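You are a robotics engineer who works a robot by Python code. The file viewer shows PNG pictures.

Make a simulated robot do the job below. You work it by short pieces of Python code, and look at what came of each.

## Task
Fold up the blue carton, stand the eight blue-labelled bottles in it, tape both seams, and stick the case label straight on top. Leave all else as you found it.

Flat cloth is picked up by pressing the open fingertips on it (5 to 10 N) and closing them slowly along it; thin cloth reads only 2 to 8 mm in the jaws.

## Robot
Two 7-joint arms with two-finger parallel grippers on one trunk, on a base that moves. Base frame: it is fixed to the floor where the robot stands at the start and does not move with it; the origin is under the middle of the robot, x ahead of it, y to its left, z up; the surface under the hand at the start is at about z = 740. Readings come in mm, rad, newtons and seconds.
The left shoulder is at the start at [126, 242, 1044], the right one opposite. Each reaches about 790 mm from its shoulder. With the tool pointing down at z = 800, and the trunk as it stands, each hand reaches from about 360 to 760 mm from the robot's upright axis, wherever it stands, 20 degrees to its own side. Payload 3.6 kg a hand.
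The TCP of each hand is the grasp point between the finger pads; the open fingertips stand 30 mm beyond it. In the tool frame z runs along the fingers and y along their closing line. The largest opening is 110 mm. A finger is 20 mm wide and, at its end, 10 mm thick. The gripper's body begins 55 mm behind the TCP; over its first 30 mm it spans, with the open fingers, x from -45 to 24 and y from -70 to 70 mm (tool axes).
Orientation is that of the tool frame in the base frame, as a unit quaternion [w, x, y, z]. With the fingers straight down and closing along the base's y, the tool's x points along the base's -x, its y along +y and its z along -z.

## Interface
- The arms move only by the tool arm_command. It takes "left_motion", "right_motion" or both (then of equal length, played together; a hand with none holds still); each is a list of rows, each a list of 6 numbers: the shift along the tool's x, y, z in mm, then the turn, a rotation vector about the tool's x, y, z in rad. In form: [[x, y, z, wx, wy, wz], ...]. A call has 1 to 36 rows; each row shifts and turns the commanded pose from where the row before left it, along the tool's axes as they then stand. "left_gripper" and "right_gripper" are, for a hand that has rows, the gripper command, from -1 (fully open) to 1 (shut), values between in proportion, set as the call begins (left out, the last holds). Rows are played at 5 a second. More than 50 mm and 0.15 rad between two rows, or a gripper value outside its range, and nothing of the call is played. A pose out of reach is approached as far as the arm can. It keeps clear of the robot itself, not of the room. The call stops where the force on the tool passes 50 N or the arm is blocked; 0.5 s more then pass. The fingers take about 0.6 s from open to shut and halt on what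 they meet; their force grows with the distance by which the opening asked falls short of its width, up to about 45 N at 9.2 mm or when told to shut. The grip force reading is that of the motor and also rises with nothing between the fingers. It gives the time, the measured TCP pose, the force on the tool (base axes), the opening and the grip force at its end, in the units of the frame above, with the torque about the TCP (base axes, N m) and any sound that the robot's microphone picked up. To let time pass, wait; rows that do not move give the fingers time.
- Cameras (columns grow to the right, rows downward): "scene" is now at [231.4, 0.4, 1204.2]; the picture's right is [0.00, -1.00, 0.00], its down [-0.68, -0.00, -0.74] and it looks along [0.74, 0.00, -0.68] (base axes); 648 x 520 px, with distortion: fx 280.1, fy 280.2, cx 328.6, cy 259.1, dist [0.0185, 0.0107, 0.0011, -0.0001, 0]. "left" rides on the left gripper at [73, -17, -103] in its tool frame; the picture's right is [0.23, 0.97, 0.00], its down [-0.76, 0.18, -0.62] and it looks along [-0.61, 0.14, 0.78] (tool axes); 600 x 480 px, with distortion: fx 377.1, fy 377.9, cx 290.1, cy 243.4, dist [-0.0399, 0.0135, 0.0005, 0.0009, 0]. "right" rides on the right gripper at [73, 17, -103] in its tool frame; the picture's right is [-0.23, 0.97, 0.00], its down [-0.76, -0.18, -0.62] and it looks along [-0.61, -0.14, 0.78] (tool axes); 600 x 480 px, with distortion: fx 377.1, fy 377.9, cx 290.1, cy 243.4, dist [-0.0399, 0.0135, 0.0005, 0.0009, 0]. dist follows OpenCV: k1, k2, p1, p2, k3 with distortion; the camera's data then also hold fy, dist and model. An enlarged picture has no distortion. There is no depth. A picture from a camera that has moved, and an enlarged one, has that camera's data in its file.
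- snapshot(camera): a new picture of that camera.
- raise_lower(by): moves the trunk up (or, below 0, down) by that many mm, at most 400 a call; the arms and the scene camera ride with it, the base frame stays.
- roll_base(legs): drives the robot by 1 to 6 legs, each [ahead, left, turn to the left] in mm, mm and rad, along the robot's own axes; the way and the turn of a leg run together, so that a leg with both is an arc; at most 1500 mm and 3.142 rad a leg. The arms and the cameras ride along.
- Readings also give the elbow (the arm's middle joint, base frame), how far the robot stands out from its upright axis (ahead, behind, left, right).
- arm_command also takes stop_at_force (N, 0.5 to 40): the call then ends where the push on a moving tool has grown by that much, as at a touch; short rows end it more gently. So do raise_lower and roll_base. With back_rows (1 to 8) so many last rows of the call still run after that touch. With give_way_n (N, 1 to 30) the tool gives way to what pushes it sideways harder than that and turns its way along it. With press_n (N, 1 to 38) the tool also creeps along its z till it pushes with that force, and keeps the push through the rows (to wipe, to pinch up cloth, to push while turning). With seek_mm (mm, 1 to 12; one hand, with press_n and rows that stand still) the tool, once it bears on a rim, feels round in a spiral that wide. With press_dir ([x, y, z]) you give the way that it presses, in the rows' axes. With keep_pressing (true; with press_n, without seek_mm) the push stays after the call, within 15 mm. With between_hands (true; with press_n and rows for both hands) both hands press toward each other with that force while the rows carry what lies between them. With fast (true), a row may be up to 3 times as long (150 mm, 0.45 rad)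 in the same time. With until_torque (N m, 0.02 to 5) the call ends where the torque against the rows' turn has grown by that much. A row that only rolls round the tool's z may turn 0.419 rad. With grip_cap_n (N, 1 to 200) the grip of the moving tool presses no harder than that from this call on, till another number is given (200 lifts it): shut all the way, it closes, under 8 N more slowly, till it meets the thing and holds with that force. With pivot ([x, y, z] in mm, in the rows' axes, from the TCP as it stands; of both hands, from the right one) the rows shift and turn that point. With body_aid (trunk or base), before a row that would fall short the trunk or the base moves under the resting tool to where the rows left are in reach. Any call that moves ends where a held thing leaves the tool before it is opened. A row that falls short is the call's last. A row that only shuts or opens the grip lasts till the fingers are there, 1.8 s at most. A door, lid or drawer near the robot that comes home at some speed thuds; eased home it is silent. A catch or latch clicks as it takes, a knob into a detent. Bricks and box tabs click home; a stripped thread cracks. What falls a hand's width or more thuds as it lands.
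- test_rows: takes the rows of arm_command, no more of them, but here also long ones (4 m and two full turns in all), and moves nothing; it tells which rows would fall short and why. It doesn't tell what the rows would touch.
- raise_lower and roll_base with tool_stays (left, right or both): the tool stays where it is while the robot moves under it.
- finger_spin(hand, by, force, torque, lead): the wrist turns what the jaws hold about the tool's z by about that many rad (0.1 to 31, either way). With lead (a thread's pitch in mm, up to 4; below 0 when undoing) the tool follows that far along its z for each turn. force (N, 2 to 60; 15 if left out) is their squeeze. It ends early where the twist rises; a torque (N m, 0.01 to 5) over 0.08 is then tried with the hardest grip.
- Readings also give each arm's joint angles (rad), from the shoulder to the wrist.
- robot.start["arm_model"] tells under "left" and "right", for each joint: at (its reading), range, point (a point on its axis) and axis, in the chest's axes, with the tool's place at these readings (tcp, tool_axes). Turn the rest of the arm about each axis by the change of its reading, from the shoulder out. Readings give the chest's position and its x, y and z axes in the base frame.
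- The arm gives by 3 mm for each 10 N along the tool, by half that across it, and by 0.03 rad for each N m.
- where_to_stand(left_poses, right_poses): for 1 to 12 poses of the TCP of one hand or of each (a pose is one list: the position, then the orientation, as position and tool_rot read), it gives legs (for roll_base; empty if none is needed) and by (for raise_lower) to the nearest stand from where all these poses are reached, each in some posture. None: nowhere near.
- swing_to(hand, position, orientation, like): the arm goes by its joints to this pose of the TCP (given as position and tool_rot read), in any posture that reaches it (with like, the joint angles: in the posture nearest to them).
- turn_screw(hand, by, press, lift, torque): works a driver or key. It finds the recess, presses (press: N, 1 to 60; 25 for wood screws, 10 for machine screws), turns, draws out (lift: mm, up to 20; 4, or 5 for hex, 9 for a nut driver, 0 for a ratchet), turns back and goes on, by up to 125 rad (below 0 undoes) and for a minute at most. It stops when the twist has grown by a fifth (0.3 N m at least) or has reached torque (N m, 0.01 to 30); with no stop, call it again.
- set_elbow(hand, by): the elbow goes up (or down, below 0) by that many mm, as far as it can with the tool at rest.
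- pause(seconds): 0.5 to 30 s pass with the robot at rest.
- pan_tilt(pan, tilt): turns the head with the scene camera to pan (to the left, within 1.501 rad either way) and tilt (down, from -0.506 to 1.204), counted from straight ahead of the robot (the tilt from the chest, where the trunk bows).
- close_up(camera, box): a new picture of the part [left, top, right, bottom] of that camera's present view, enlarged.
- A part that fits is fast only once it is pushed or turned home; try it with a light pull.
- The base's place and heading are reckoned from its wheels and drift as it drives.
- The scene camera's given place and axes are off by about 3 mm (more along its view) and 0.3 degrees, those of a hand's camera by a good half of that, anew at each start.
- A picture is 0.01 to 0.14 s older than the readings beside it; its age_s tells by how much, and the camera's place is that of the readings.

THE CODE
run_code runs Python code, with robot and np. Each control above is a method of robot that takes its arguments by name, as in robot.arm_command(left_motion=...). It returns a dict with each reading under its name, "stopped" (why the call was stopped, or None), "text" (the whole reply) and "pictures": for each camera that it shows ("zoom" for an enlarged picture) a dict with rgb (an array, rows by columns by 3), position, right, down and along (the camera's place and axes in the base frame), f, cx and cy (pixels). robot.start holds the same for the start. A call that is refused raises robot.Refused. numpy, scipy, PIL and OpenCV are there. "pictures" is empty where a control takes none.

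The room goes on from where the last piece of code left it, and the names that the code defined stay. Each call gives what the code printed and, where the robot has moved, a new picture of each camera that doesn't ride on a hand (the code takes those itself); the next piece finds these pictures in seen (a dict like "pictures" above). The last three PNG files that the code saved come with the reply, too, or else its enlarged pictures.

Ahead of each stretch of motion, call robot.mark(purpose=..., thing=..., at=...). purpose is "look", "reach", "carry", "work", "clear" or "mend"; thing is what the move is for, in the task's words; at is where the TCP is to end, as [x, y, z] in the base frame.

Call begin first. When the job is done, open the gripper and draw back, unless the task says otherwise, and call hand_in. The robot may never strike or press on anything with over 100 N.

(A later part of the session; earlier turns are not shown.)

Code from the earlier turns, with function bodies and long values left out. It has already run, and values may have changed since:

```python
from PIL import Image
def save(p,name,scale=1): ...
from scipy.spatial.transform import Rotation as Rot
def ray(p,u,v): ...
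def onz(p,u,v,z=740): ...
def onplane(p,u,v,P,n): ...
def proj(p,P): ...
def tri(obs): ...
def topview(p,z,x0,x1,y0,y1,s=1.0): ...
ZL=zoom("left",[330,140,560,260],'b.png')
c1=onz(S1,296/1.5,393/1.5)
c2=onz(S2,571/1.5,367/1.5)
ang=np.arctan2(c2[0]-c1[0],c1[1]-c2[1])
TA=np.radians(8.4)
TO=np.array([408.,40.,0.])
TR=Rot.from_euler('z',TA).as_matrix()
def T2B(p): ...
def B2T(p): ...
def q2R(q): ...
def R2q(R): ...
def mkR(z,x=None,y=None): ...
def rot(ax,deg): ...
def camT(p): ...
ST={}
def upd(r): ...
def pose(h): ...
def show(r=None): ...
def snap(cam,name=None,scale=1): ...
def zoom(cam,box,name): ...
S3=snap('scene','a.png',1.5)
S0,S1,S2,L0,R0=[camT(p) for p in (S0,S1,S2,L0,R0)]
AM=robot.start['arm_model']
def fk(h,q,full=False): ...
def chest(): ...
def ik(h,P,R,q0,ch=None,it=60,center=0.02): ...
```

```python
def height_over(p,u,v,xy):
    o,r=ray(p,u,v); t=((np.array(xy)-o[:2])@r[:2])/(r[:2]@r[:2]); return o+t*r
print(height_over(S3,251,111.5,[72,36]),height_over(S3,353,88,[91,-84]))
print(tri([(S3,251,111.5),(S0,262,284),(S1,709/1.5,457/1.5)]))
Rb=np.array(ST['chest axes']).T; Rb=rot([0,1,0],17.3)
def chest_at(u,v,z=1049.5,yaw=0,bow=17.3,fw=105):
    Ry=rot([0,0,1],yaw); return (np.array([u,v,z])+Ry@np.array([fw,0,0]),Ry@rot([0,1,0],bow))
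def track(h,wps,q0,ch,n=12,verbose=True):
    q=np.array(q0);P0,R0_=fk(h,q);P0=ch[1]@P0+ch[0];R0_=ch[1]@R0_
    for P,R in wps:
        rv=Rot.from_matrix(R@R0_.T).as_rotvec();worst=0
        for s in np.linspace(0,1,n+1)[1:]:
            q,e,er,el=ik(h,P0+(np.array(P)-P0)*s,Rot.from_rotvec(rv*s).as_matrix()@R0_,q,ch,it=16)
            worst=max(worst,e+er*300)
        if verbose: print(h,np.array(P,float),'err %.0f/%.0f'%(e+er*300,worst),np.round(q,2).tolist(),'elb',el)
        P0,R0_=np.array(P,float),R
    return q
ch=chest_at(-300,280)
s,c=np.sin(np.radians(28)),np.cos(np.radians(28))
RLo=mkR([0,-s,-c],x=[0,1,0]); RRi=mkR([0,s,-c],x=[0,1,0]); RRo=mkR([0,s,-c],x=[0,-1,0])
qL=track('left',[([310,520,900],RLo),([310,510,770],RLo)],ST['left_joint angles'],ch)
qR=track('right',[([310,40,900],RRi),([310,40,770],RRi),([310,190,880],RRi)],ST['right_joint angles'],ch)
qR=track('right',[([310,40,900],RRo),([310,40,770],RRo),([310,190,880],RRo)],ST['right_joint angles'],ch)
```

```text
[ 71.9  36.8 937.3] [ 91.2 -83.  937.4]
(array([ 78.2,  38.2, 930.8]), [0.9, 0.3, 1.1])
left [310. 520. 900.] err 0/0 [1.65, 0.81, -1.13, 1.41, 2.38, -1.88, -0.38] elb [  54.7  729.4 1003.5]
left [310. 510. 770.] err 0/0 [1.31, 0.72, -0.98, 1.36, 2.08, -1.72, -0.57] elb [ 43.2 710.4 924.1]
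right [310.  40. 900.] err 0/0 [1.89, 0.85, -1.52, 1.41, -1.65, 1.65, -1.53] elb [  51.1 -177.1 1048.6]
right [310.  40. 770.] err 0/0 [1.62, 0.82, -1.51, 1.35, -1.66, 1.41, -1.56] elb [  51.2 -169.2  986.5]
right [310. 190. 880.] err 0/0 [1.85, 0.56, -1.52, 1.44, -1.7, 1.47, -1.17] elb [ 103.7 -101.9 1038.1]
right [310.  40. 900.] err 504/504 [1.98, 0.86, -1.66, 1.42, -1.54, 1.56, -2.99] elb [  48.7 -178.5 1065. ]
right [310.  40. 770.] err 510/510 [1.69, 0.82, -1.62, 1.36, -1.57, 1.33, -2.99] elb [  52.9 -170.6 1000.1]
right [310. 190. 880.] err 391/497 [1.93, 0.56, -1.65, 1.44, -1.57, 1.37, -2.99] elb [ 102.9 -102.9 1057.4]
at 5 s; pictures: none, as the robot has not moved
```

```python
def base_T():
    x,y,hd=ST['robot x, y, heading']; p=B2T([x,y,0]); return p[0],p[1],hd-TA
def drive_to(u,v,yaw=0,**kw):
    bu,bv,bh=base_T(); dth=np.radians(yaw)-bh
    d=rot([0,0,1],-np.degrees(bh))@np.array([u-bu,v-bv,0])
    # arc: displacement = V(dth) * [ahead,left]
    if abs(dth)>1e-4:
        V=np.array([[np.sin(dth),-(1-np.cos(dth))],[1-np.cos(dth),np.sin(dth)]])/dth
        al=np.linalg.solve(V,d[:2])
    else: al=d[:2]
    r=robot.roll_base(legs=[[float(al[0]),float(al[1]),float(dth)]],**kw); upd(r); print('base',np.round(base_T(),3).tolist(),'stopped',r['stopped']); return r
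robot.mark(purpose="reach",thing="blue carton",at=T2B([310,510,770]).tolist())
show(robot.raise_lower(by=100))
print(chest(),ST['trunk travel left (down, up)'],ST['stands out'])
```

```text
t 6.9 stopped: None
left p [  -8.8  114.6 1137.5] z [0.0, -0.0, -1.0] x [-0.99, 0.15, -0.0] F [ 1.4  0.7 -0.1] M [-0.02, 0.01, -0.03] open 110.0 gf 0.0
   q [2.55, 0.7, -1.86, 2.06, 2.79, -1.84, 1.84] elbow [ -78.3  395.8 1327.5]
right p [ -47.  -178.  1101.2] z [-0.0, -0.0, -1.0] x [-0.99, 0.15, 0.0] F [-0.1  0.7  0.2] M [0.01, 0.03, 0.01] open 110.1 gf 0.1
   q [2.22, 0.7, -1.58, 2.11, -1.79, 2.01, -2.39] elbow [-158.  -442.3 1260.8]
(array([-343.5,   10.5, 1148.3]), array([[ 1. ,  0.1,  0.2],
       [-0.1,  1. , -0. ],
       [-0.2, -0. ,  1. ]])) [-263.0, 500.0] [446.0, 270.0, 489.0, 482.0]
at 7 s; pictures: scene
```

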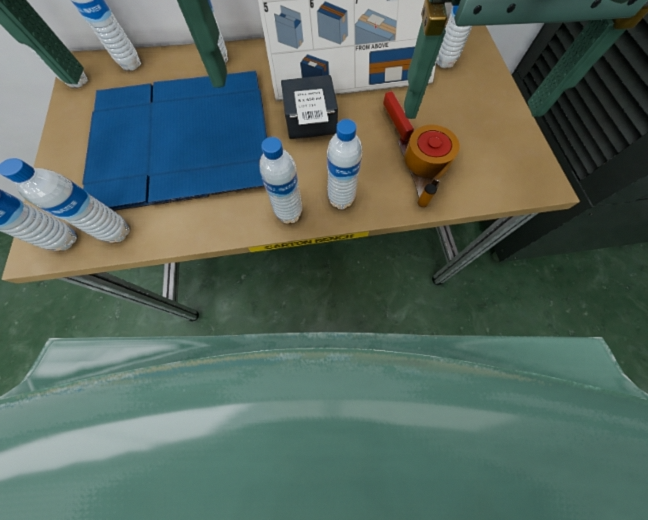

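```python
print(ST['chest axes'],ST['chest position'])
S4=snap('scene')
G4=zoom('scene',[350,80,500,215],'a.png')
D4=zoom('scene',[265,65,355,145],'b.png')
C4=zoom('scene',[70,50,290,225],'c.png')
R4=snap('right'); L4=snap('left')
```

```text
[[0.9827, 0.0, -0.185], [0.0, 1.0, -0.0001], [0.185, 0.0001, 0.9827]] [66.7, 0.2, 1148.3]
at 7 s; pictures: a.png, b.png, c.png
```

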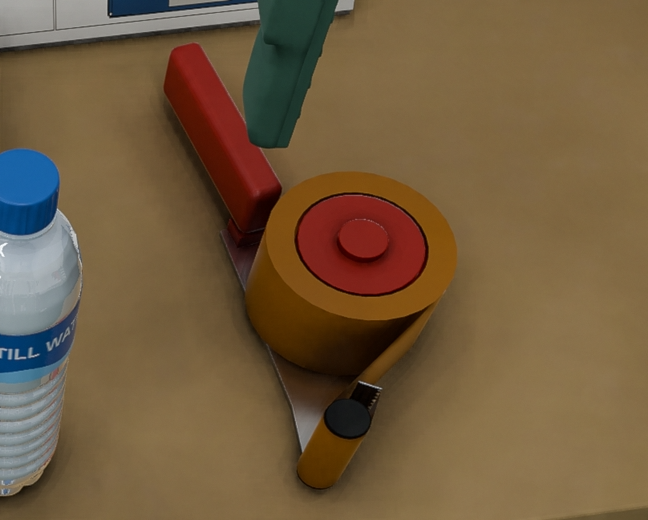

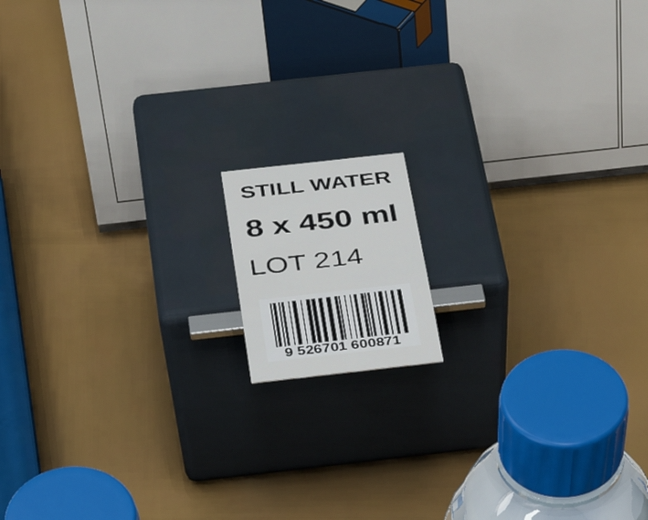

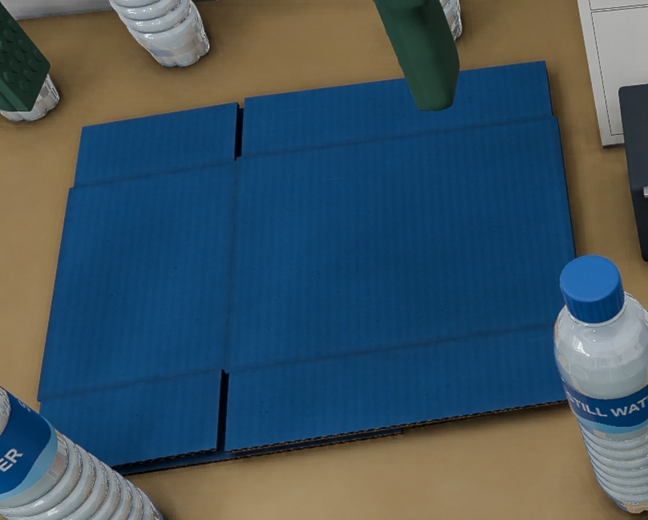

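```python
def chest_z(u,v,z,yaw=0):
    b=max(0,0.3016-(z-1049.5)*0.001170); return chest_at(u,v,z,yaw,np.degrees(b),354*np.sin(b))
ch=chest_z(-290,280,1148)
RRv=mkR([0,0,-1],x=[0,1,0])
qL=track('left',[([310,520,900],RLo),([310,510,770],RLo)],ST['left_joint angles'],ch)
qR=track('right',[([310,55,900],RRv),([310,55,770],RRv),([310,190,880],RRv)],ST['right_joint angles'],ch)
drive_to(-295,280,0)
show(robot.pan_tilt(pan=0,tilt=0.72))
print(ST['stands out'])
S5=snap('scene','a.png',1.5)
```

```text
left [310. 520. 900.] err 0/0 [1.34, 0.69, -1.07, 1.2, 2.18, -1.76, -0.62] elb [  35.6  700.1 1053.3]
left [310. 510. 770.] err 0/0 [1.06, 0.48, -0.79, 0.95, 1.84, -1.67, -0.88] elb [ 27.2 647.3 976.2]
right [310.  55. 900.] err 0/0 [1.79, 0.56, -1.81, 1.26, -1.96, 1.63, -1.37] elb [  74.2 -103.1 1146.4]
right [310.  55. 770.] err 0/0 [1.53, 0.46, -1.81, 1.06, -1.98, 1.39, -1.34] elb [  77.1  -75.9 1071.4]
right [310. 190. 880.] err 0/0 [1.75, 0.23, -1.83, 1.1, -1.93, 1.59, -1.18] elb [ 104.9   -4.  1133.8]
base [-294.309, 286.467, 0.001] stopped None
t 10.7 stopped: None
left p [  87.5  437.3 1137.4] z [-0.0, -0.0, -1.0] x [-1.0, -0.0, 0.0] F [ 0.2  1.  -0.2] M [-0.0, -0.02, -0.02] open 110.0 gf 0.1
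   q [2.56, 0.69, -1.86, 2.06, 2.8, -1.85, 1.84] elbow [ -25.3  704.7 1326.1]
right p [  92.3  143.3 1103.2] z [-0.0, -0.0, -1.0] x [-1.0, -0.0, 0.0] F [-0.2  0.2 -0.1] M [-0.01, 0.0, -0.03] open 110.1 gf 0.0
   q [2.22, 0.7, -1.58, 2.1, -1.79, 2.01, -2.4] elbow [  24.1 -133.6 1259.2]
[445.0, 309.0, 488.0, 482.0]
at 11 s; pictures: scene, a.png
```

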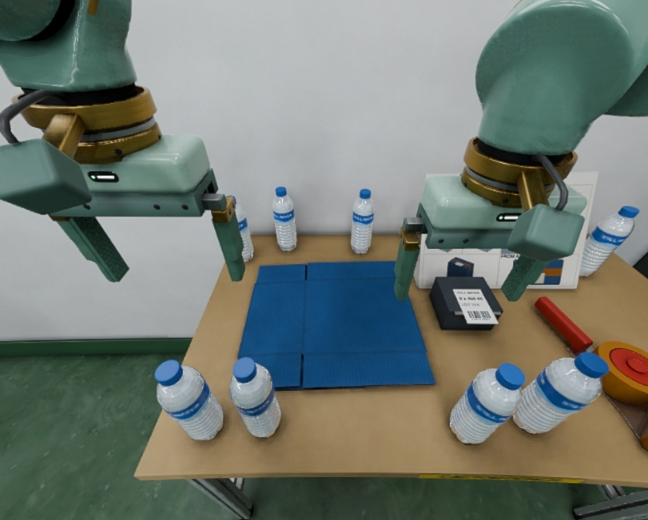

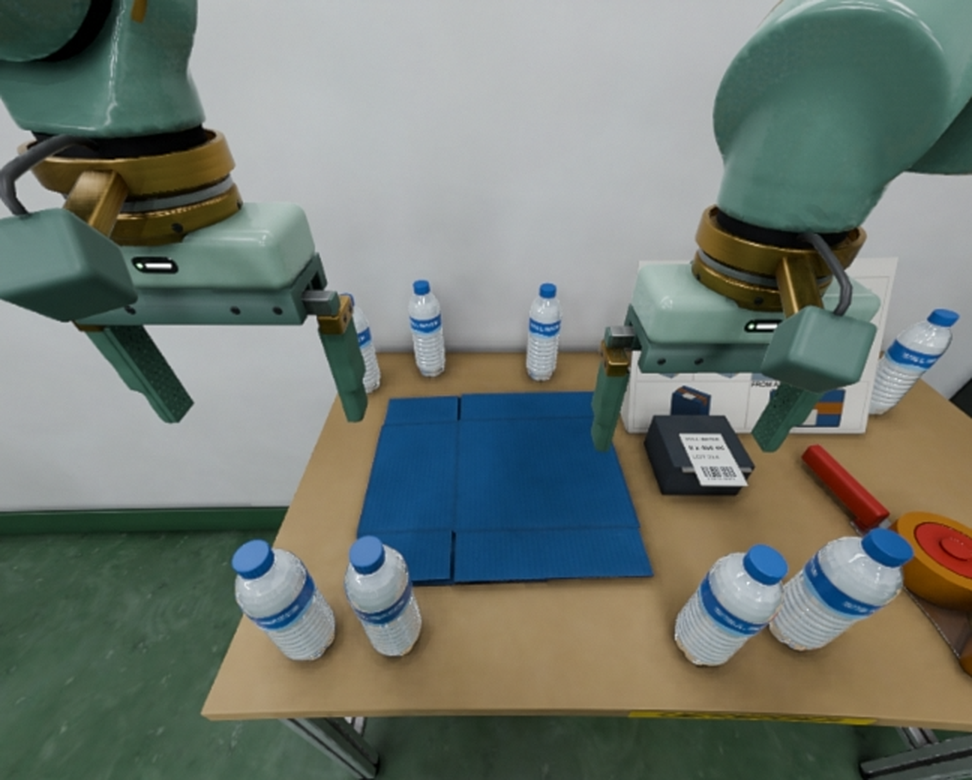

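```python
C5=zoom('scene',[225,240,445,416],'a.png')
Image.fromarray(topview(S5,745,-20,680,-300,650,1.2)).save('b.png')
D5=zoom('scene',[420,260,520,340],'c.png')
```

```text
at 11 s; pictures: a.png, b.png, c.png
```

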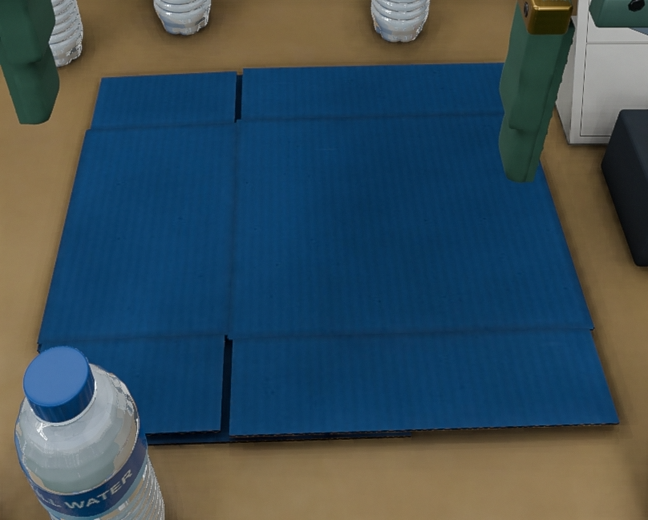

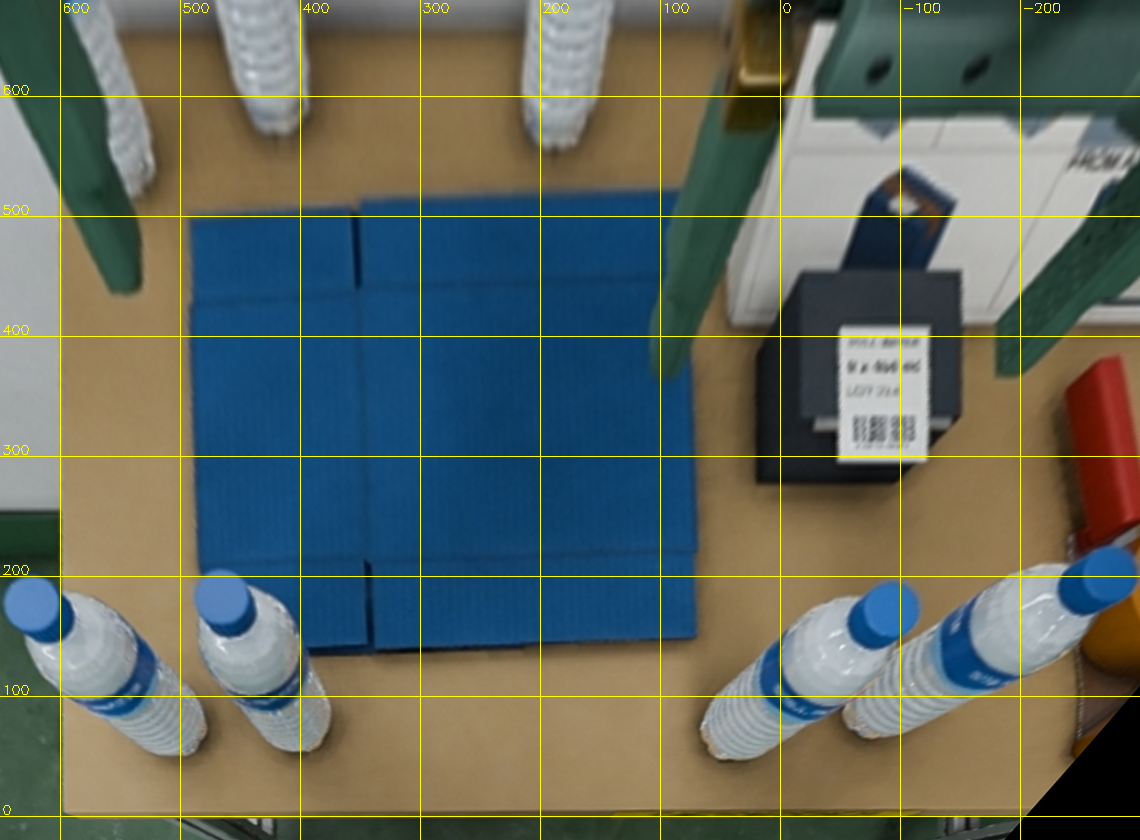

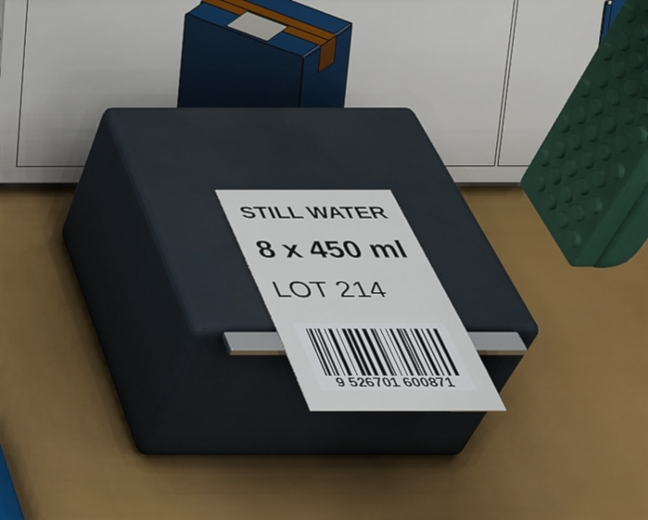

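```python
for n,a,b in [('A far',(69,189),(86,131)),('A near',(37.5,401),(37.5,344)),('slot far',(237,160),(237,123)),('slot near',(225,370),(227,336)),('minor far L',(82,127),(101,78)),('major far L',(245,98),(243,69)),('major near L',(225,450),(229,435)),('minor near R',(217,448),(221,430)),('Bf',(402,433),(411,437))]:
    print(n,tri([(C4,*a),(C5,*b)]),onz(C5,*b,748))
print('C near',onz(C5,594,329,750),'C flap',onz(C5,619,423,750),'C far',onz(C4,558,117,750),onz(C4,545,61,750))
for n,a,b in [('lab FL',(221,171),(215,190)),('lab FR',(403,152),(391,190)),('lab NL',(251,383),(310,411)),('lab NR',(443,362),(507,411)),('box top FL',(135,98),(107,109)),('box bot NL',(188,478),(140,454))]:
    print(n,tri([(D4,*a),(D5,*b)]))
```

```text
A far (array([429.3, 494.8, 737.9]), [1.1, 1.1]) [421.  490.9 748. ]
A near (array([209.9, 487.5, 736.5]), [1.2, 1.2]) [204.6 483.  748. ]
slot far (array([435.1, 351.2, 743.6]), [0.8, 0.8]) [431.8 350.5 748. ]
slot near (array([214.1, 344.9, 741.2]), [1.2, 1.2]) [211.4 343.7 748. ]
minor far L (array([503.9, 494.5, 737.8]), [0.9, 0.9]) [494.  490.6 748. ]
major far L (array([511.8, 350.1, 743.4]), [0.8, 0.8]) [507.9 349.3 748. ]
major near L (array([139.2, 337.8, 742.9]), [1.1, 1.1]) [137.9 336.9 748. ]
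minor near R (array([142.2, 343.7, 742.9]), [1.5, 1.5]) [141.3 342.6 748. ]
Bf (array([142.3, 212.6, 733.2]), [1.3, 1.3]) [136.9 213.8 748. ]
C near [216.7  70.  750. ] C flap [145.9  71.3 750. ] C far [436.8  73.4 750. ] [509.5  80.8 750. ]
lab FL (array([346.3, -12. , 807.9]), [1.1, 1.1])
lab FR (array([346. , -76.8, 808.3]), [1.2, 1.2])
lab NL (array([248.8, -11.8, 806.2]), [1.3, 1.3])
lab NR (array([248.8, -76.8, 806.2]), [1.5, 1.5])
box top FL (array([390.7,  14.9, 805.7]), [1.3, 1.3])
box bot NL (array([281.8,  15.6, 734.6]), [0.9, 0.9])
at 11 s; pictures: none, as the robot has not moved
```

```python
CMD={}
def interp_pose(a,b,s):
    rv=Rot.from_matrix(b[1]@a[1].T).as_rotvec()
    return (a[0]+(np.array(b[0],float)-a[0])*s, Rot.from_rotvec(rv*s).as_matrix()@a[1])
def rows_from(start,poses):
    rows=[];p,R=start
    for P,Q in poses:
        rows.append([float(x) for x in np.r_[R.T@(np.array(P,float)-p),Rot.from_matrix(R.T@Q).as_rotvec()]]);p,R=np.array(P,float),Q
    return rows
def plan(wps,starts,step=42,astep=0.125,smooth=True,ease=True):
    hs=list(wps);n=max(len(wps[h]) for h in hs)
    W={h:[starts[h]]+[(np.array(p,float),R) for p,R in wps[h]] for h in hs}
    for h in hs:
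        while len(W[h])<n+1: W[h].append(W[h][-1])
    seg=[max(max(np.linalg.norm(W[h][i+1][0]-W[h][i][0])/step,Rot.from_matrix(W[h][i+1][1]@W[h][i][1].T).magnitude()/astep) for h in hs)+1e-6 for i in range(n)]
    cum=np.r_[0,np.cumsum(seg)];T=cum[-1]
    N=max(1,int(np.ceil(T+(1.0 if ease and T>1.5 else 0))))
    w=np.ones(N)
    if ease and N>=3: w[0]=0.55;w[-1]=0.45
    ts=np.cumsum(w)/w.sum()*T
    def at(h,t):
        t=min(max(t,0),T);i=min(np.searchsorted(cum,t,side='right')-1,n-1);return interp_pose(W[h][i],W[h][i+1],(t-cum[i])/seg[i])
    return {h:[at(h,t) for t in ts] for h in hs}
def play(PO,starts,lg=None,rg=None,hold=0,test=False,quiet=False,**kw):
    hs=list(PO);rows={h:rows_from(starts[h],PO[h])+[[0.]*6]*hold for h in hs};N=len(rows[hs[0]])
    if test:
        k=int(np.ceil(N/36))
        if k>1:
            idx=list(range(k-1,len(PO[hs[0]]),k))
            if idx[-1]!=len(PO[hs[0]])-1: idx.append(len(PO[hs[0]])-1)
            rows={h:rows_from(starts[h],[PO[h][i] for i in idx][-36:]) for h in hs}
        r=robot.test_rows(**{h+'_motion':rows[h] for h in hs}); print(r['text']); return r
    for i in range(0,N,36):
        a={h+'_motion':rows[h][i:i+36] for h in hs}
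        if lg is not None: a['left_gripper']=lg
        if rg is not None: a['right_gripper']=rg
        r=upd(robot.arm_command(**a,**kw))
        if r['stopped']: break
    for h in hs: CMD[h]=pose(h) if r['stopped'] else PO[h][-1]
    if not quiet or r['stopped']: show()
    return r
def move(left=None,right=None,step=42,astep=0.125,cmd=False,ease=True,**kw):
    wps={h:w for h,w in(('left',left),('right',right)) if w is not None}
    starts={h:(CMD[h] if (cmd is True or cmd==h) else pose(h)) for h in wps}
    return play(plan(wps,starts,step,astep,ease=ease),starts,**kw)
def G(mm): return float(np.clip(1-2*mm/110,-1,1))
def mark(p,t,at): robot.mark(purpose=p,thing=t,at=[float(x) for x in T2B(at)])
YAW=rot([0,0,1],1.7)
def RLt(t): return YAW@mkR([0,-np.sin(np.radians(t)),-np.cos(np.radians(t))],x=[0,1,0])
RRv=YAW@mkR([0,0,-1],x=[0,1,0])
wl=[([300,520,920],RLt(10)),([315,514,820],RLt(10))]; wr=[([300,75,940],RRv),([320,55,840],RRv)]
move(wl,wr,test=True)
```

```text
every row is in reach
at 11 s; pictures: scene
```

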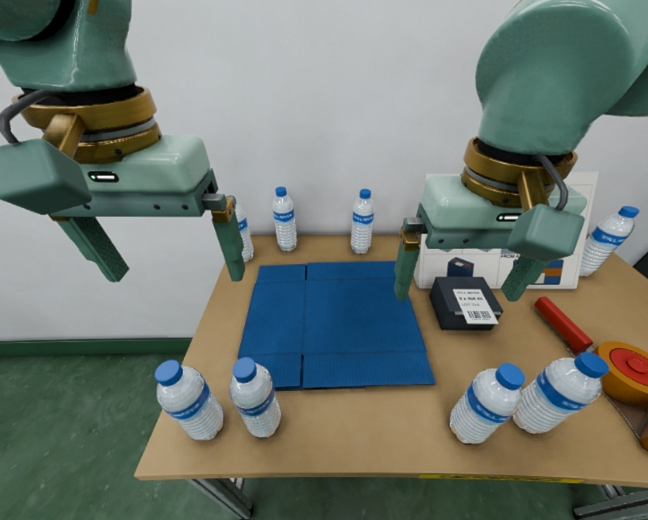

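```python
mark("reach","blue carton",[315,514,820])
move(wl,wr)
L6=snap('left','a.png'); R6=snap('right','b.png')
```

```text
t 14.9 stopped: None
left p [313.3 515.2 818.6] z [0.01, -0.17, -0.99] x [-0.03, 0.98, -0.17] F [-0.6 -0.8  0.8] M [-0.01, 0.01, 0.02] open 110.0 gf 0.1
   q [1.42, 0.56, -1.42, 1.11, 1.95, -1.58, -0.56] elbow [  52.2  671.8 1057.9]
right p [317.6  53.3 840.6] z [-0.01, 0.0, -1.0] x [-0.03, 1.0, 0.0] F [ 0.1  0.7 -1. ] M [-0.02, -0.01, 0.03] open 110.1 gf 0.0
   q [1.61, 0.52, -1.7, 1.13, -2.07, 1.59, -1.45] elbow [  72.7  -84.7 1097.2]
  >> left joints allow a turn about the tool's z of: [2.443, -4.014]
  >> right joints allow a turn about the tool's z of: [4.712, -1.571]
at 15 s; pictures: scene, a.png, b.png
```

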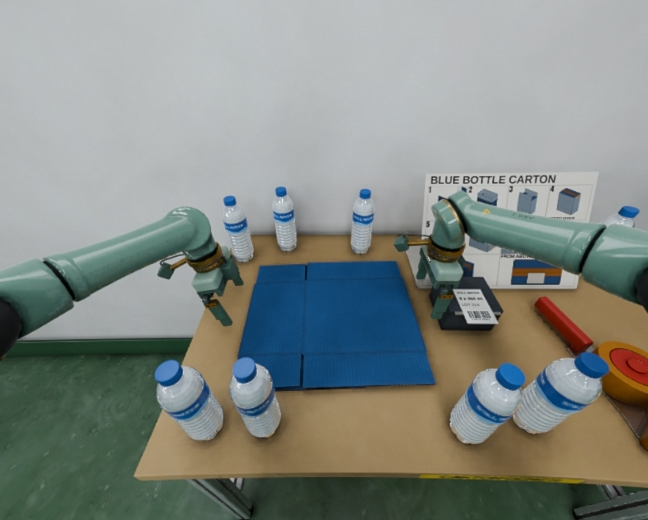

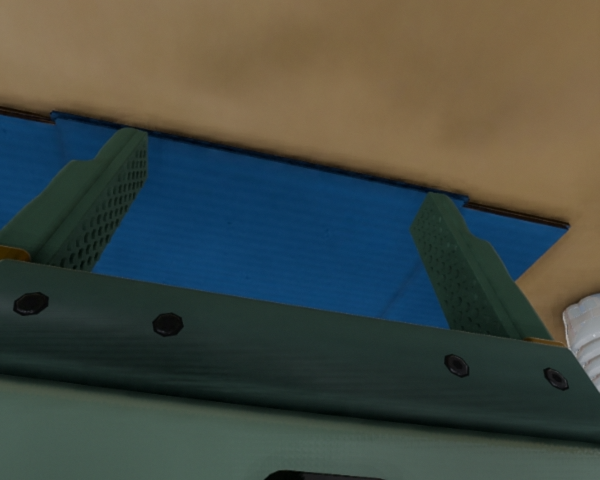

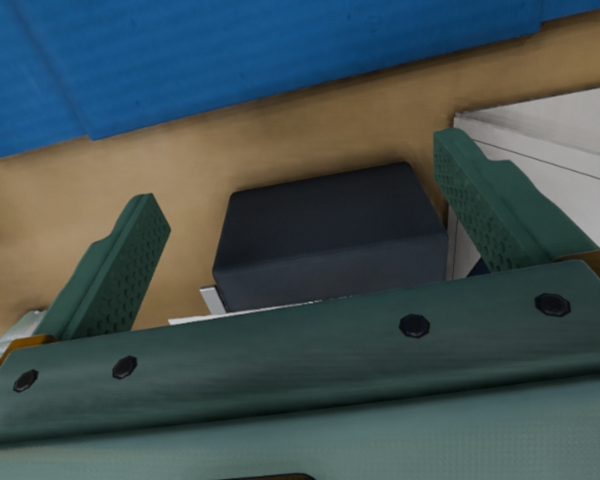

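```python
print('A near',tri([(L6,51,113),(C5,37.5,344)]),onz(L6,51,113,746))
print('A far',tri([(L6,467,198),(C5,86,131)]),onz(L6,467,198,746))
print('A flap far',tri([(L6,570,226),(C5,101,78)]))
print('C near',tri([(R6,92,140),(C5,594,329)]),onz(R6,92,140,750))
print('C far',onz(R6,540,32,750))
print('disp',onz(R6,232,193,740),onz(R6,408,162,740),'card',onz(R6,454,113,740))
```

```text
A near (array([201.3, 484.9, 749.3]), [3.4, 3.4]) [197.3 485.3 746. ]
A far (array([421.7, 491.8, 744.9]), [1.6, 1.6]) [418.9 493.5 746. ]
A flap far (array([494. , 490.9, 745.5]), [1.9, 1.9])
C near (array([213.9,  70.5, 755.1]), [1.3, 1.3]) [210.3  67.7 750. ]
C far [440.8  74.9 750. ]
disp [273.2  14.3 740. ] [382.   14.2 740. ] card [407.2  39.2 740. ]
at 15 s; pictures: none, as the robot has not moved
```

```python
mark("reach","blue carton",[311,509,771])
move([([311,510,781],RLt(10))],[([322,56,782],RRv)],quiet=True)
move([([311,509,763],RLt(10))],[([322,57,764],RRv)],step=3,ease=False,stop_at_force=3)
L7=snap('left','a.png'); R7=snap('right','b.png')
```

```text
t 17.5 stopped: stopped in row 7 (left hand): the force on the tool changed by as much as was asked; the commanded pose now lies on the row's line, as far along as the tool got
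left p [312.2 509.8 771.1] z [0.01, -0.18, -0.98] x [-0.03, 0.98, -0.18] F [-0.4 -0.5  0.2] M [0.01, 0.01, -0.03] open 110.0 gf 0.1
   q [1.34, 0.51, -1.41, 1.01, 1.87, -1.49, -0.65] elbow [  53.8  654.6 1031.7]
right p [323.5  58.8 770.4] z [0.01, -0.01, -1.0] x [-0.03, 1.0, -0.01] F [0.2 0.2 1.4] M [-0.04, -0.0, -0.01] open 110.1 gf 0.1
   q [1.47, 0.42, -1.69, 0.94, -2.08, 1.46, -1.46] elbow [  74.1  -57.  1061.8]
  >> left joints allow a turn about the tool's z of: [2.269, -4.014]
  >> right joints allow a turn about the tool's z of: [4.712, -1.571]
  >> stopped in row 7 (left hand): the force on the tool changed by as much as was asked; the commanded pose now lies on the row's line, as far along as the tool got
at 18 s; pictures: scene, a.png, b.png
```

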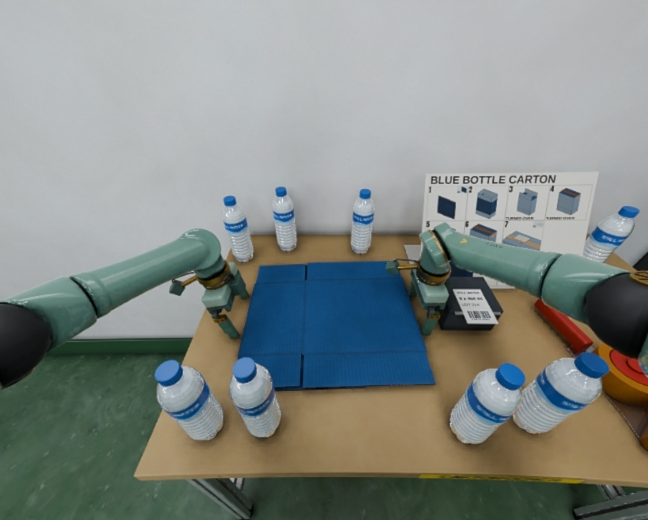

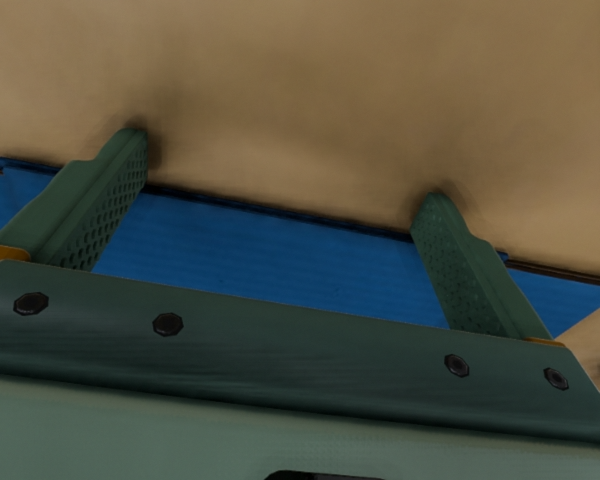

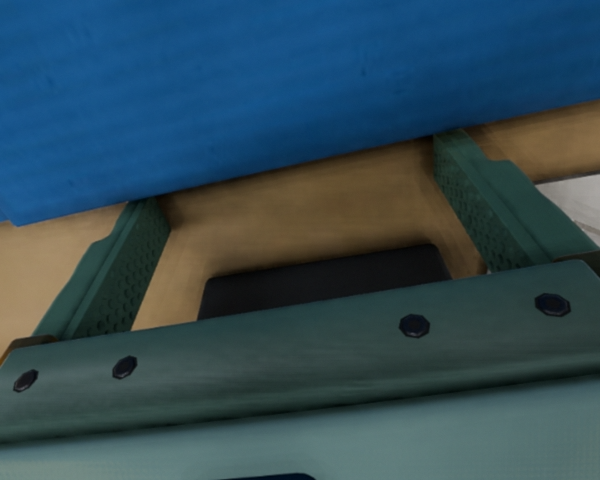

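```python
mark("work","blue carton",[323,66,771])
pl,_=pose('left');pr,_=pose('right')
move([(pl+[0.3,-10,0.8],RLt(10))],[(pr+[-0.3,8,0.9],RRv)],step=1.6,ease=False,stop_at_force=5)
L7=snap('left','a.png'); R7=snap('right','b.png')
```

```text
t 19.7 stopped: stopped in row 7 (left hand): the force on the tool changed by as much as was asked; the commanded pose now lies on the row's line, as far along as the tool got
left p [312.5 502.8 772.2] z [0.0, -0.17, -0.99] x [-0.03, 0.99, -0.17] F [ 0.6  1.1 -0.1] M [0.06, 0.05, -0.02] open 110.0 gf 0.1
   q [1.34, 0.49, -1.42, 1.02, 1.87, -1.49, -0.62] elbow [  57.   649.6 1032.6]
right p [322.5  64.3 769.8] z [0.0, -0.0, -1.0] x [-0.04, 1.0, -0.0] F [ 1.  -2.5  0.1] M [-0.04, -0.0, 0.01] open 110.1 gf 0.0
   q [1.47, 0.41, -1.69, 0.94, -2.07, 1.46, -1.46] elbow [  75.5  -56.7 1059.9]
  >> left joints allow a turn about the tool's z of: [2.269, -3.665]
  >> right joints allow a turn about the tool's z of: [4.712, -1.571]
  >> stopped in row 7 (left hand): the force on the tool changed by as much as was asked; the commanded pose now lies on the row's line, as far along as the tool got
at 20 s; pictures: scene, a.png, b.png
```

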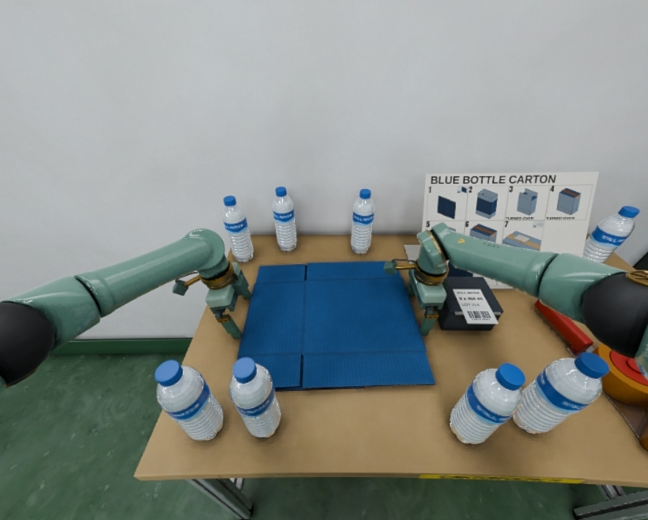

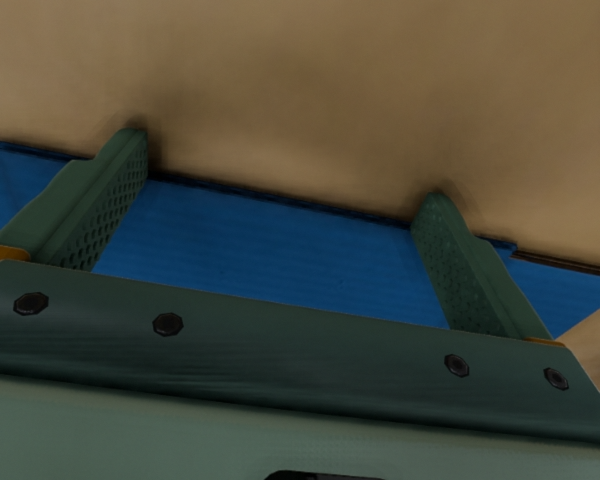

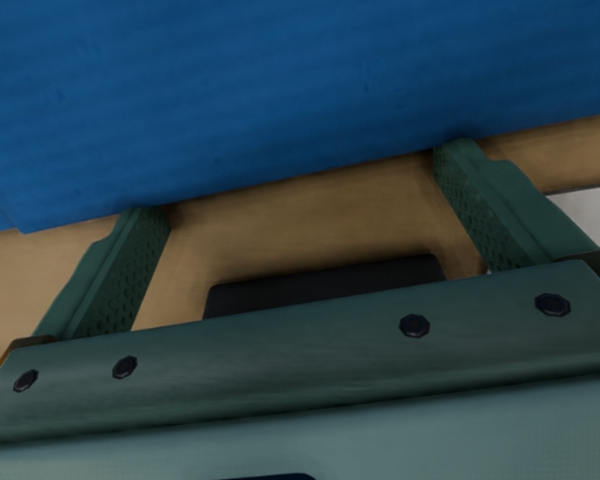

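```python
PL0=pose('left')[0].copy();PR0=pose('right')[0].copy()+[0,0,0.4]
def arcR(th,pre=2.5,W=140):
    t=np.radians(th);t0=np.radians(2)
    return PR0+YAW@np.array([0,W*(np.cos(t0)-np.cos(t))+pre,W*(np.sin(t)-np.sin(t0))])
mark("work","blue carton",arcR(35))
PO={'right':[(arcR(2,1.5),RRv),(arcR(3,2.5),RRv)]+[(arcR(t,3),RRv) for t in (5,8,12,16,20,25,30,33,35)]}
play(PO,{'right':pose('right')},hold=2)
L7=snap('left','a.png'); zoom('scene',[200,230,460,438],'b.png');
```

```text
t 22.3 stopped: None
left p [312.9 511.7 771.5] z [0.0, -0.14, -0.99] x [-0.03, 0.99, -0.14] F [ 0.3 19.8  0.5] M [0.52, -0.08, -0.12] open 110.0 gf 0.2
   q [1.34, 0.5, -1.42, 1.01, 1.86, -1.5, -0.62] elbow [  55.6  652.1 1034. ]
right p [323.2  83.7 846.4] z [0.0, -0.02, -1.0] x [-0.03, 1.0, -0.02] F [ -0.4 -22.    2.9] M [-0.53, 0.02, 0.41] open 110.1 gf 0.0
   q [1.63, 0.44, -1.72, 1.09, -2.08, 1.61, -1.41] elbow [  86.2  -65.9 1103. ]
  >> left_mean force: [-3.12, 19.55, 0.59]
  >> right_mean force: [2.77, -22.12, 3.0]
  >> right joints allow a turn about the tool's z of: [4.712, -1.571]
at 22 s; pictures: scene, a.png, b.png
```

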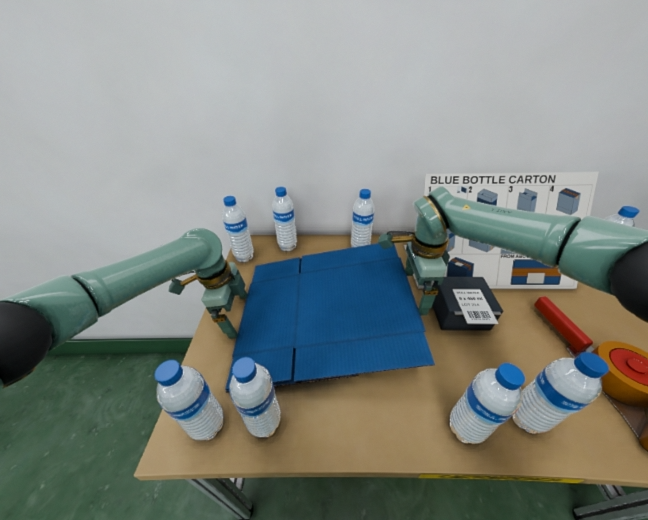

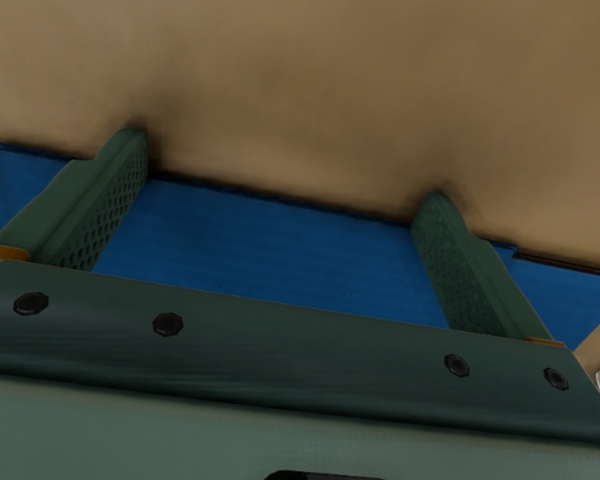

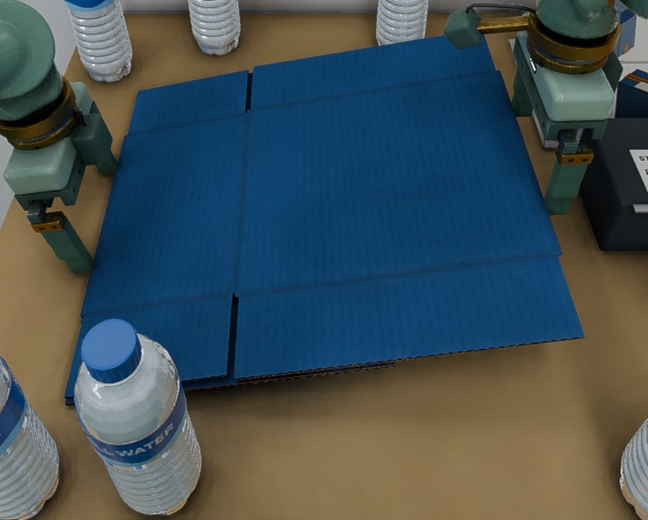

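```python
Z8=zoom('scene',[262,350,372,410],'a.png'); Z9=zoom('scene',[215,340,295,410],'b.png'); R8=snap('right','c.png')
```

```text
at 22 s; pictures: a.png, b.png, c.png
```

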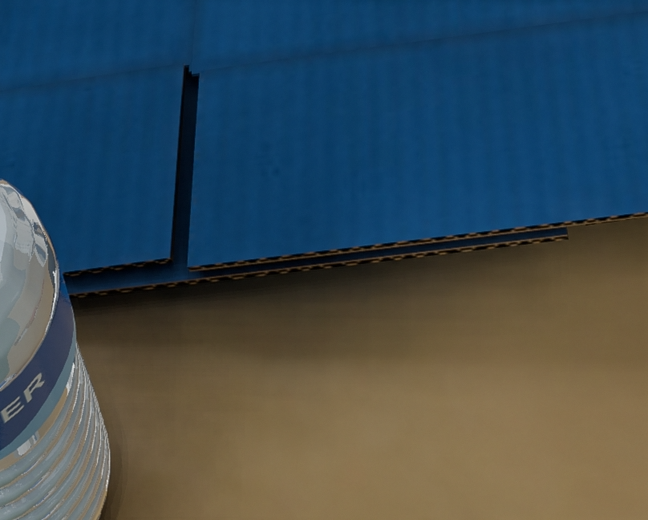

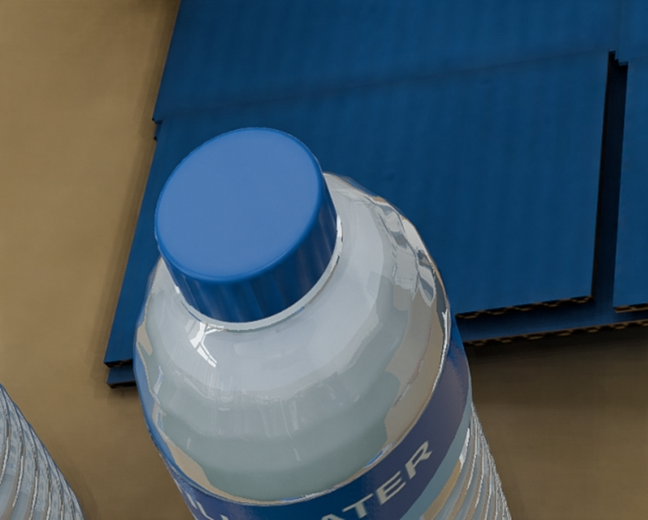

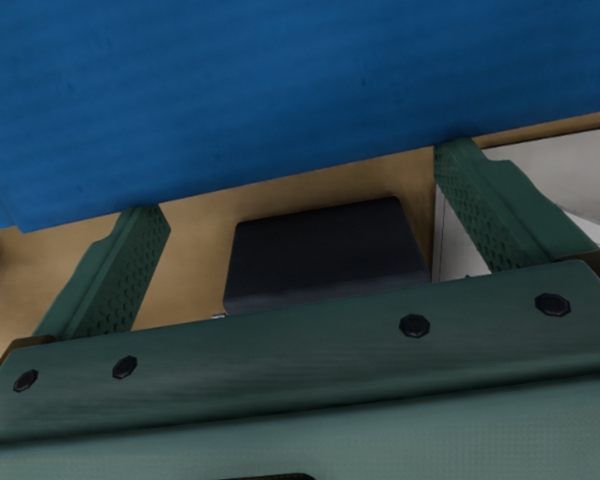

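```python
dCA=YAW@np.array([0,np.cos(np.radians(11)),-np.sin(np.radians(11))])
mark("work","blue carton",CMD['right'][0]+9*dCA)
move(right=[(CMD['right'][0]+9*dCA,RRv)],cmd=True,step=2.5,ease=False,hold=3)
Z10=zoom('scene',[262,350,372,410],'a.png')
```

```text
t 23.8 stopped: None
left p [312.7 516.5 771.2] z [0.0, -0.13, -0.99] x [-0.03, 0.99, -0.13] F [-0.4 28.8  2.3] M [0.74, -0.1, -0.15] open 110.0 gf 0.1
   q [1.35, 0.5, -1.42, 1.01, 1.85, -1.51, -0.62] elbow [  54.3  652.6 1035.6]
right p [324.3  87.4 846. ] z [0.0, -0.03, -1.0] x [-0.03, 1.0, -0.03] F [ -0.2 -30.4   4.6] M [-0.76, 0.05, 0.55] open 110.1 gf 0.1
   q [1.63, 0.43, -1.72, 1.09, -2.08, 1.62, -1.41] elbow [  84.9  -58.4 1103.1]
  >> left_mean force: [-3.69, 28.17, 1.22]
  >> right_mean force: [4.31, -30.4, 5.15]
  >> right joints allow a turn about the tool's z of: [4.712, -1.571]
at 24 s; pictures: scene, a.png
```

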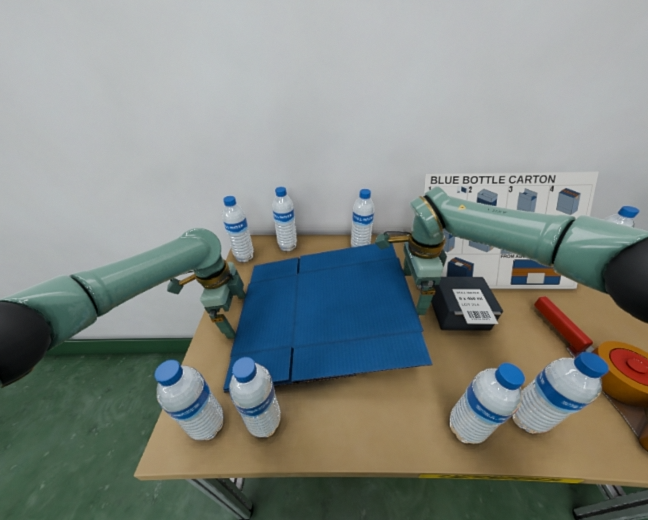

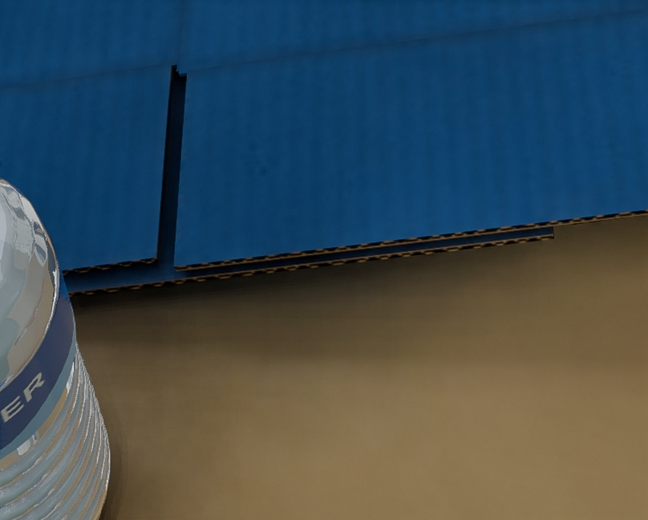

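```python
def flatR(h,pre): return PR0+YAW@np.array([0,414*(1-np.cos(np.arcsin(h/414)))+pre,h])
mark("mend","blue carton",PR0+[0,-8,0])
PO={'right':[(flatR(h,p),RRv) for h,p in((75,20),(70,12),(58,8),(42,7),(26,6),(12,6),(4,5),(1,2),(1,-3),(3,-7))]}
play(PO,{'right':CMD['right']},hold=1)
Z8=zoom('scene',[262,350,372,410],'a.png')
def Rp(phi,yaw=1.7): return rot([0,0,1],yaw)@mkR([np.cos(np.radians(phi)),0,-np.sin(np.radians(phi))],x=[0,1,0])
def tcp_from(pt,R,off): return np.array(pt,float)-R@np.array(off,float)
EDGE=[0,-55,30]   # front edge of the lower open finger
w=[([250,120,900],Rp(70)),(tcp_from([120,262,790],Rp(40),EDGE),Rp(40)),(tcp_from([143,262,748],Rp(38),EDGE),Rp(38)),(tcp_from([150,262,757],Rp(14),EDGE),Rp(14)),(tcp_from([220,262,757],Rp(12),EDGE),Rp(12)),([192,262,815],Rp(0)),([192,262,882],Rp(0))]
move(right=w,test=True)
track('right',w,ST['right_joint angles'],chest())
```

```text
t 26.2 stopped: None
left p [311.7 502.1 772.9] z [0.0, -0.17, -0.98] x [-0.03, 0.98, -0.17] F [-0.7 -0.5  0.6] M [-0.04, -0.0, -0.01] open 110.0 gf 0.1
   q [1.34, 0.49, -1.41, 1.01, 1.87, -1.49, -0.63] elbow [  58.3  650.5 1033.4]
right p [322.9  58.5 773.4] z [0.0, 0.01, -1.0] x [-0.02, 1.0, 0.01] F [ 1.1  0.2 -0.2] M [-0.04, 0.02, 0.0] open 110.1 gf 0.0
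   q [1.48, 0.43, -1.7, 0.95, -2.05, 1.46, -1.47] elbow [  77.   -60.6 1062.2]
  >> right joints allow a turn about the tool's z of: [4.712, -1.571]
right hand would fall short: row 10, 11, 12, 13, 14, 15, 16, 17 (row 10: joint 2, 3, 5 at its end (1 is at the shoulder); short by 36.0 mm and 0.035 rad; another posture of the arm reaches the last pose; with body_aid the robot looks for a place from which the rows are in reach)
right [250. 120. 900.] err 0/0 [1.84, 0.67, -1.89, 1.86, -2.33, 1.39, -0.69] elb [  54.7 -128.1 1157.3]
right [132.4 262.4 851.4] err 12/15 [2.14, -0.32, -2.52, 2.15, -2.85, 1.52, 0.81] elb [  70.   158.1 1232.3]
right [153.2 262.3 809.8] err 56/56 [2.03, -0.38, -2.56, 2.01, -2.85, 1.48, 0.87] elb [  71.   175.6 1197.5]
right [134.2 261.5 817.6] err 215/215 [1.9, -0.39, -2.56, 1.97, -2.85, 2.07, 0.89] elb [  74.6  177.5 1160.1]
right [202.1 261.5 817. ] err 186/210 [1.91, -0.39, -2.56, 1.81, -2.85, 1.86, 0.89] elb [  74.4  177.5 1163.3]
right [192. 262. 815.] err 272/272 [1.8, -0.39, -2.56, 1.72, -2.85, 2.13, 0.83] elb [  74.8  177.5 1132.9]
right [192. 262. 882.] err 239/269 [2.04, -0.39, -2.56, 1.92, -2.85, 2.12, 0.88] elb [  69.5  177.5 1200.4]
at 26 s; pictures: scene, a.png
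```

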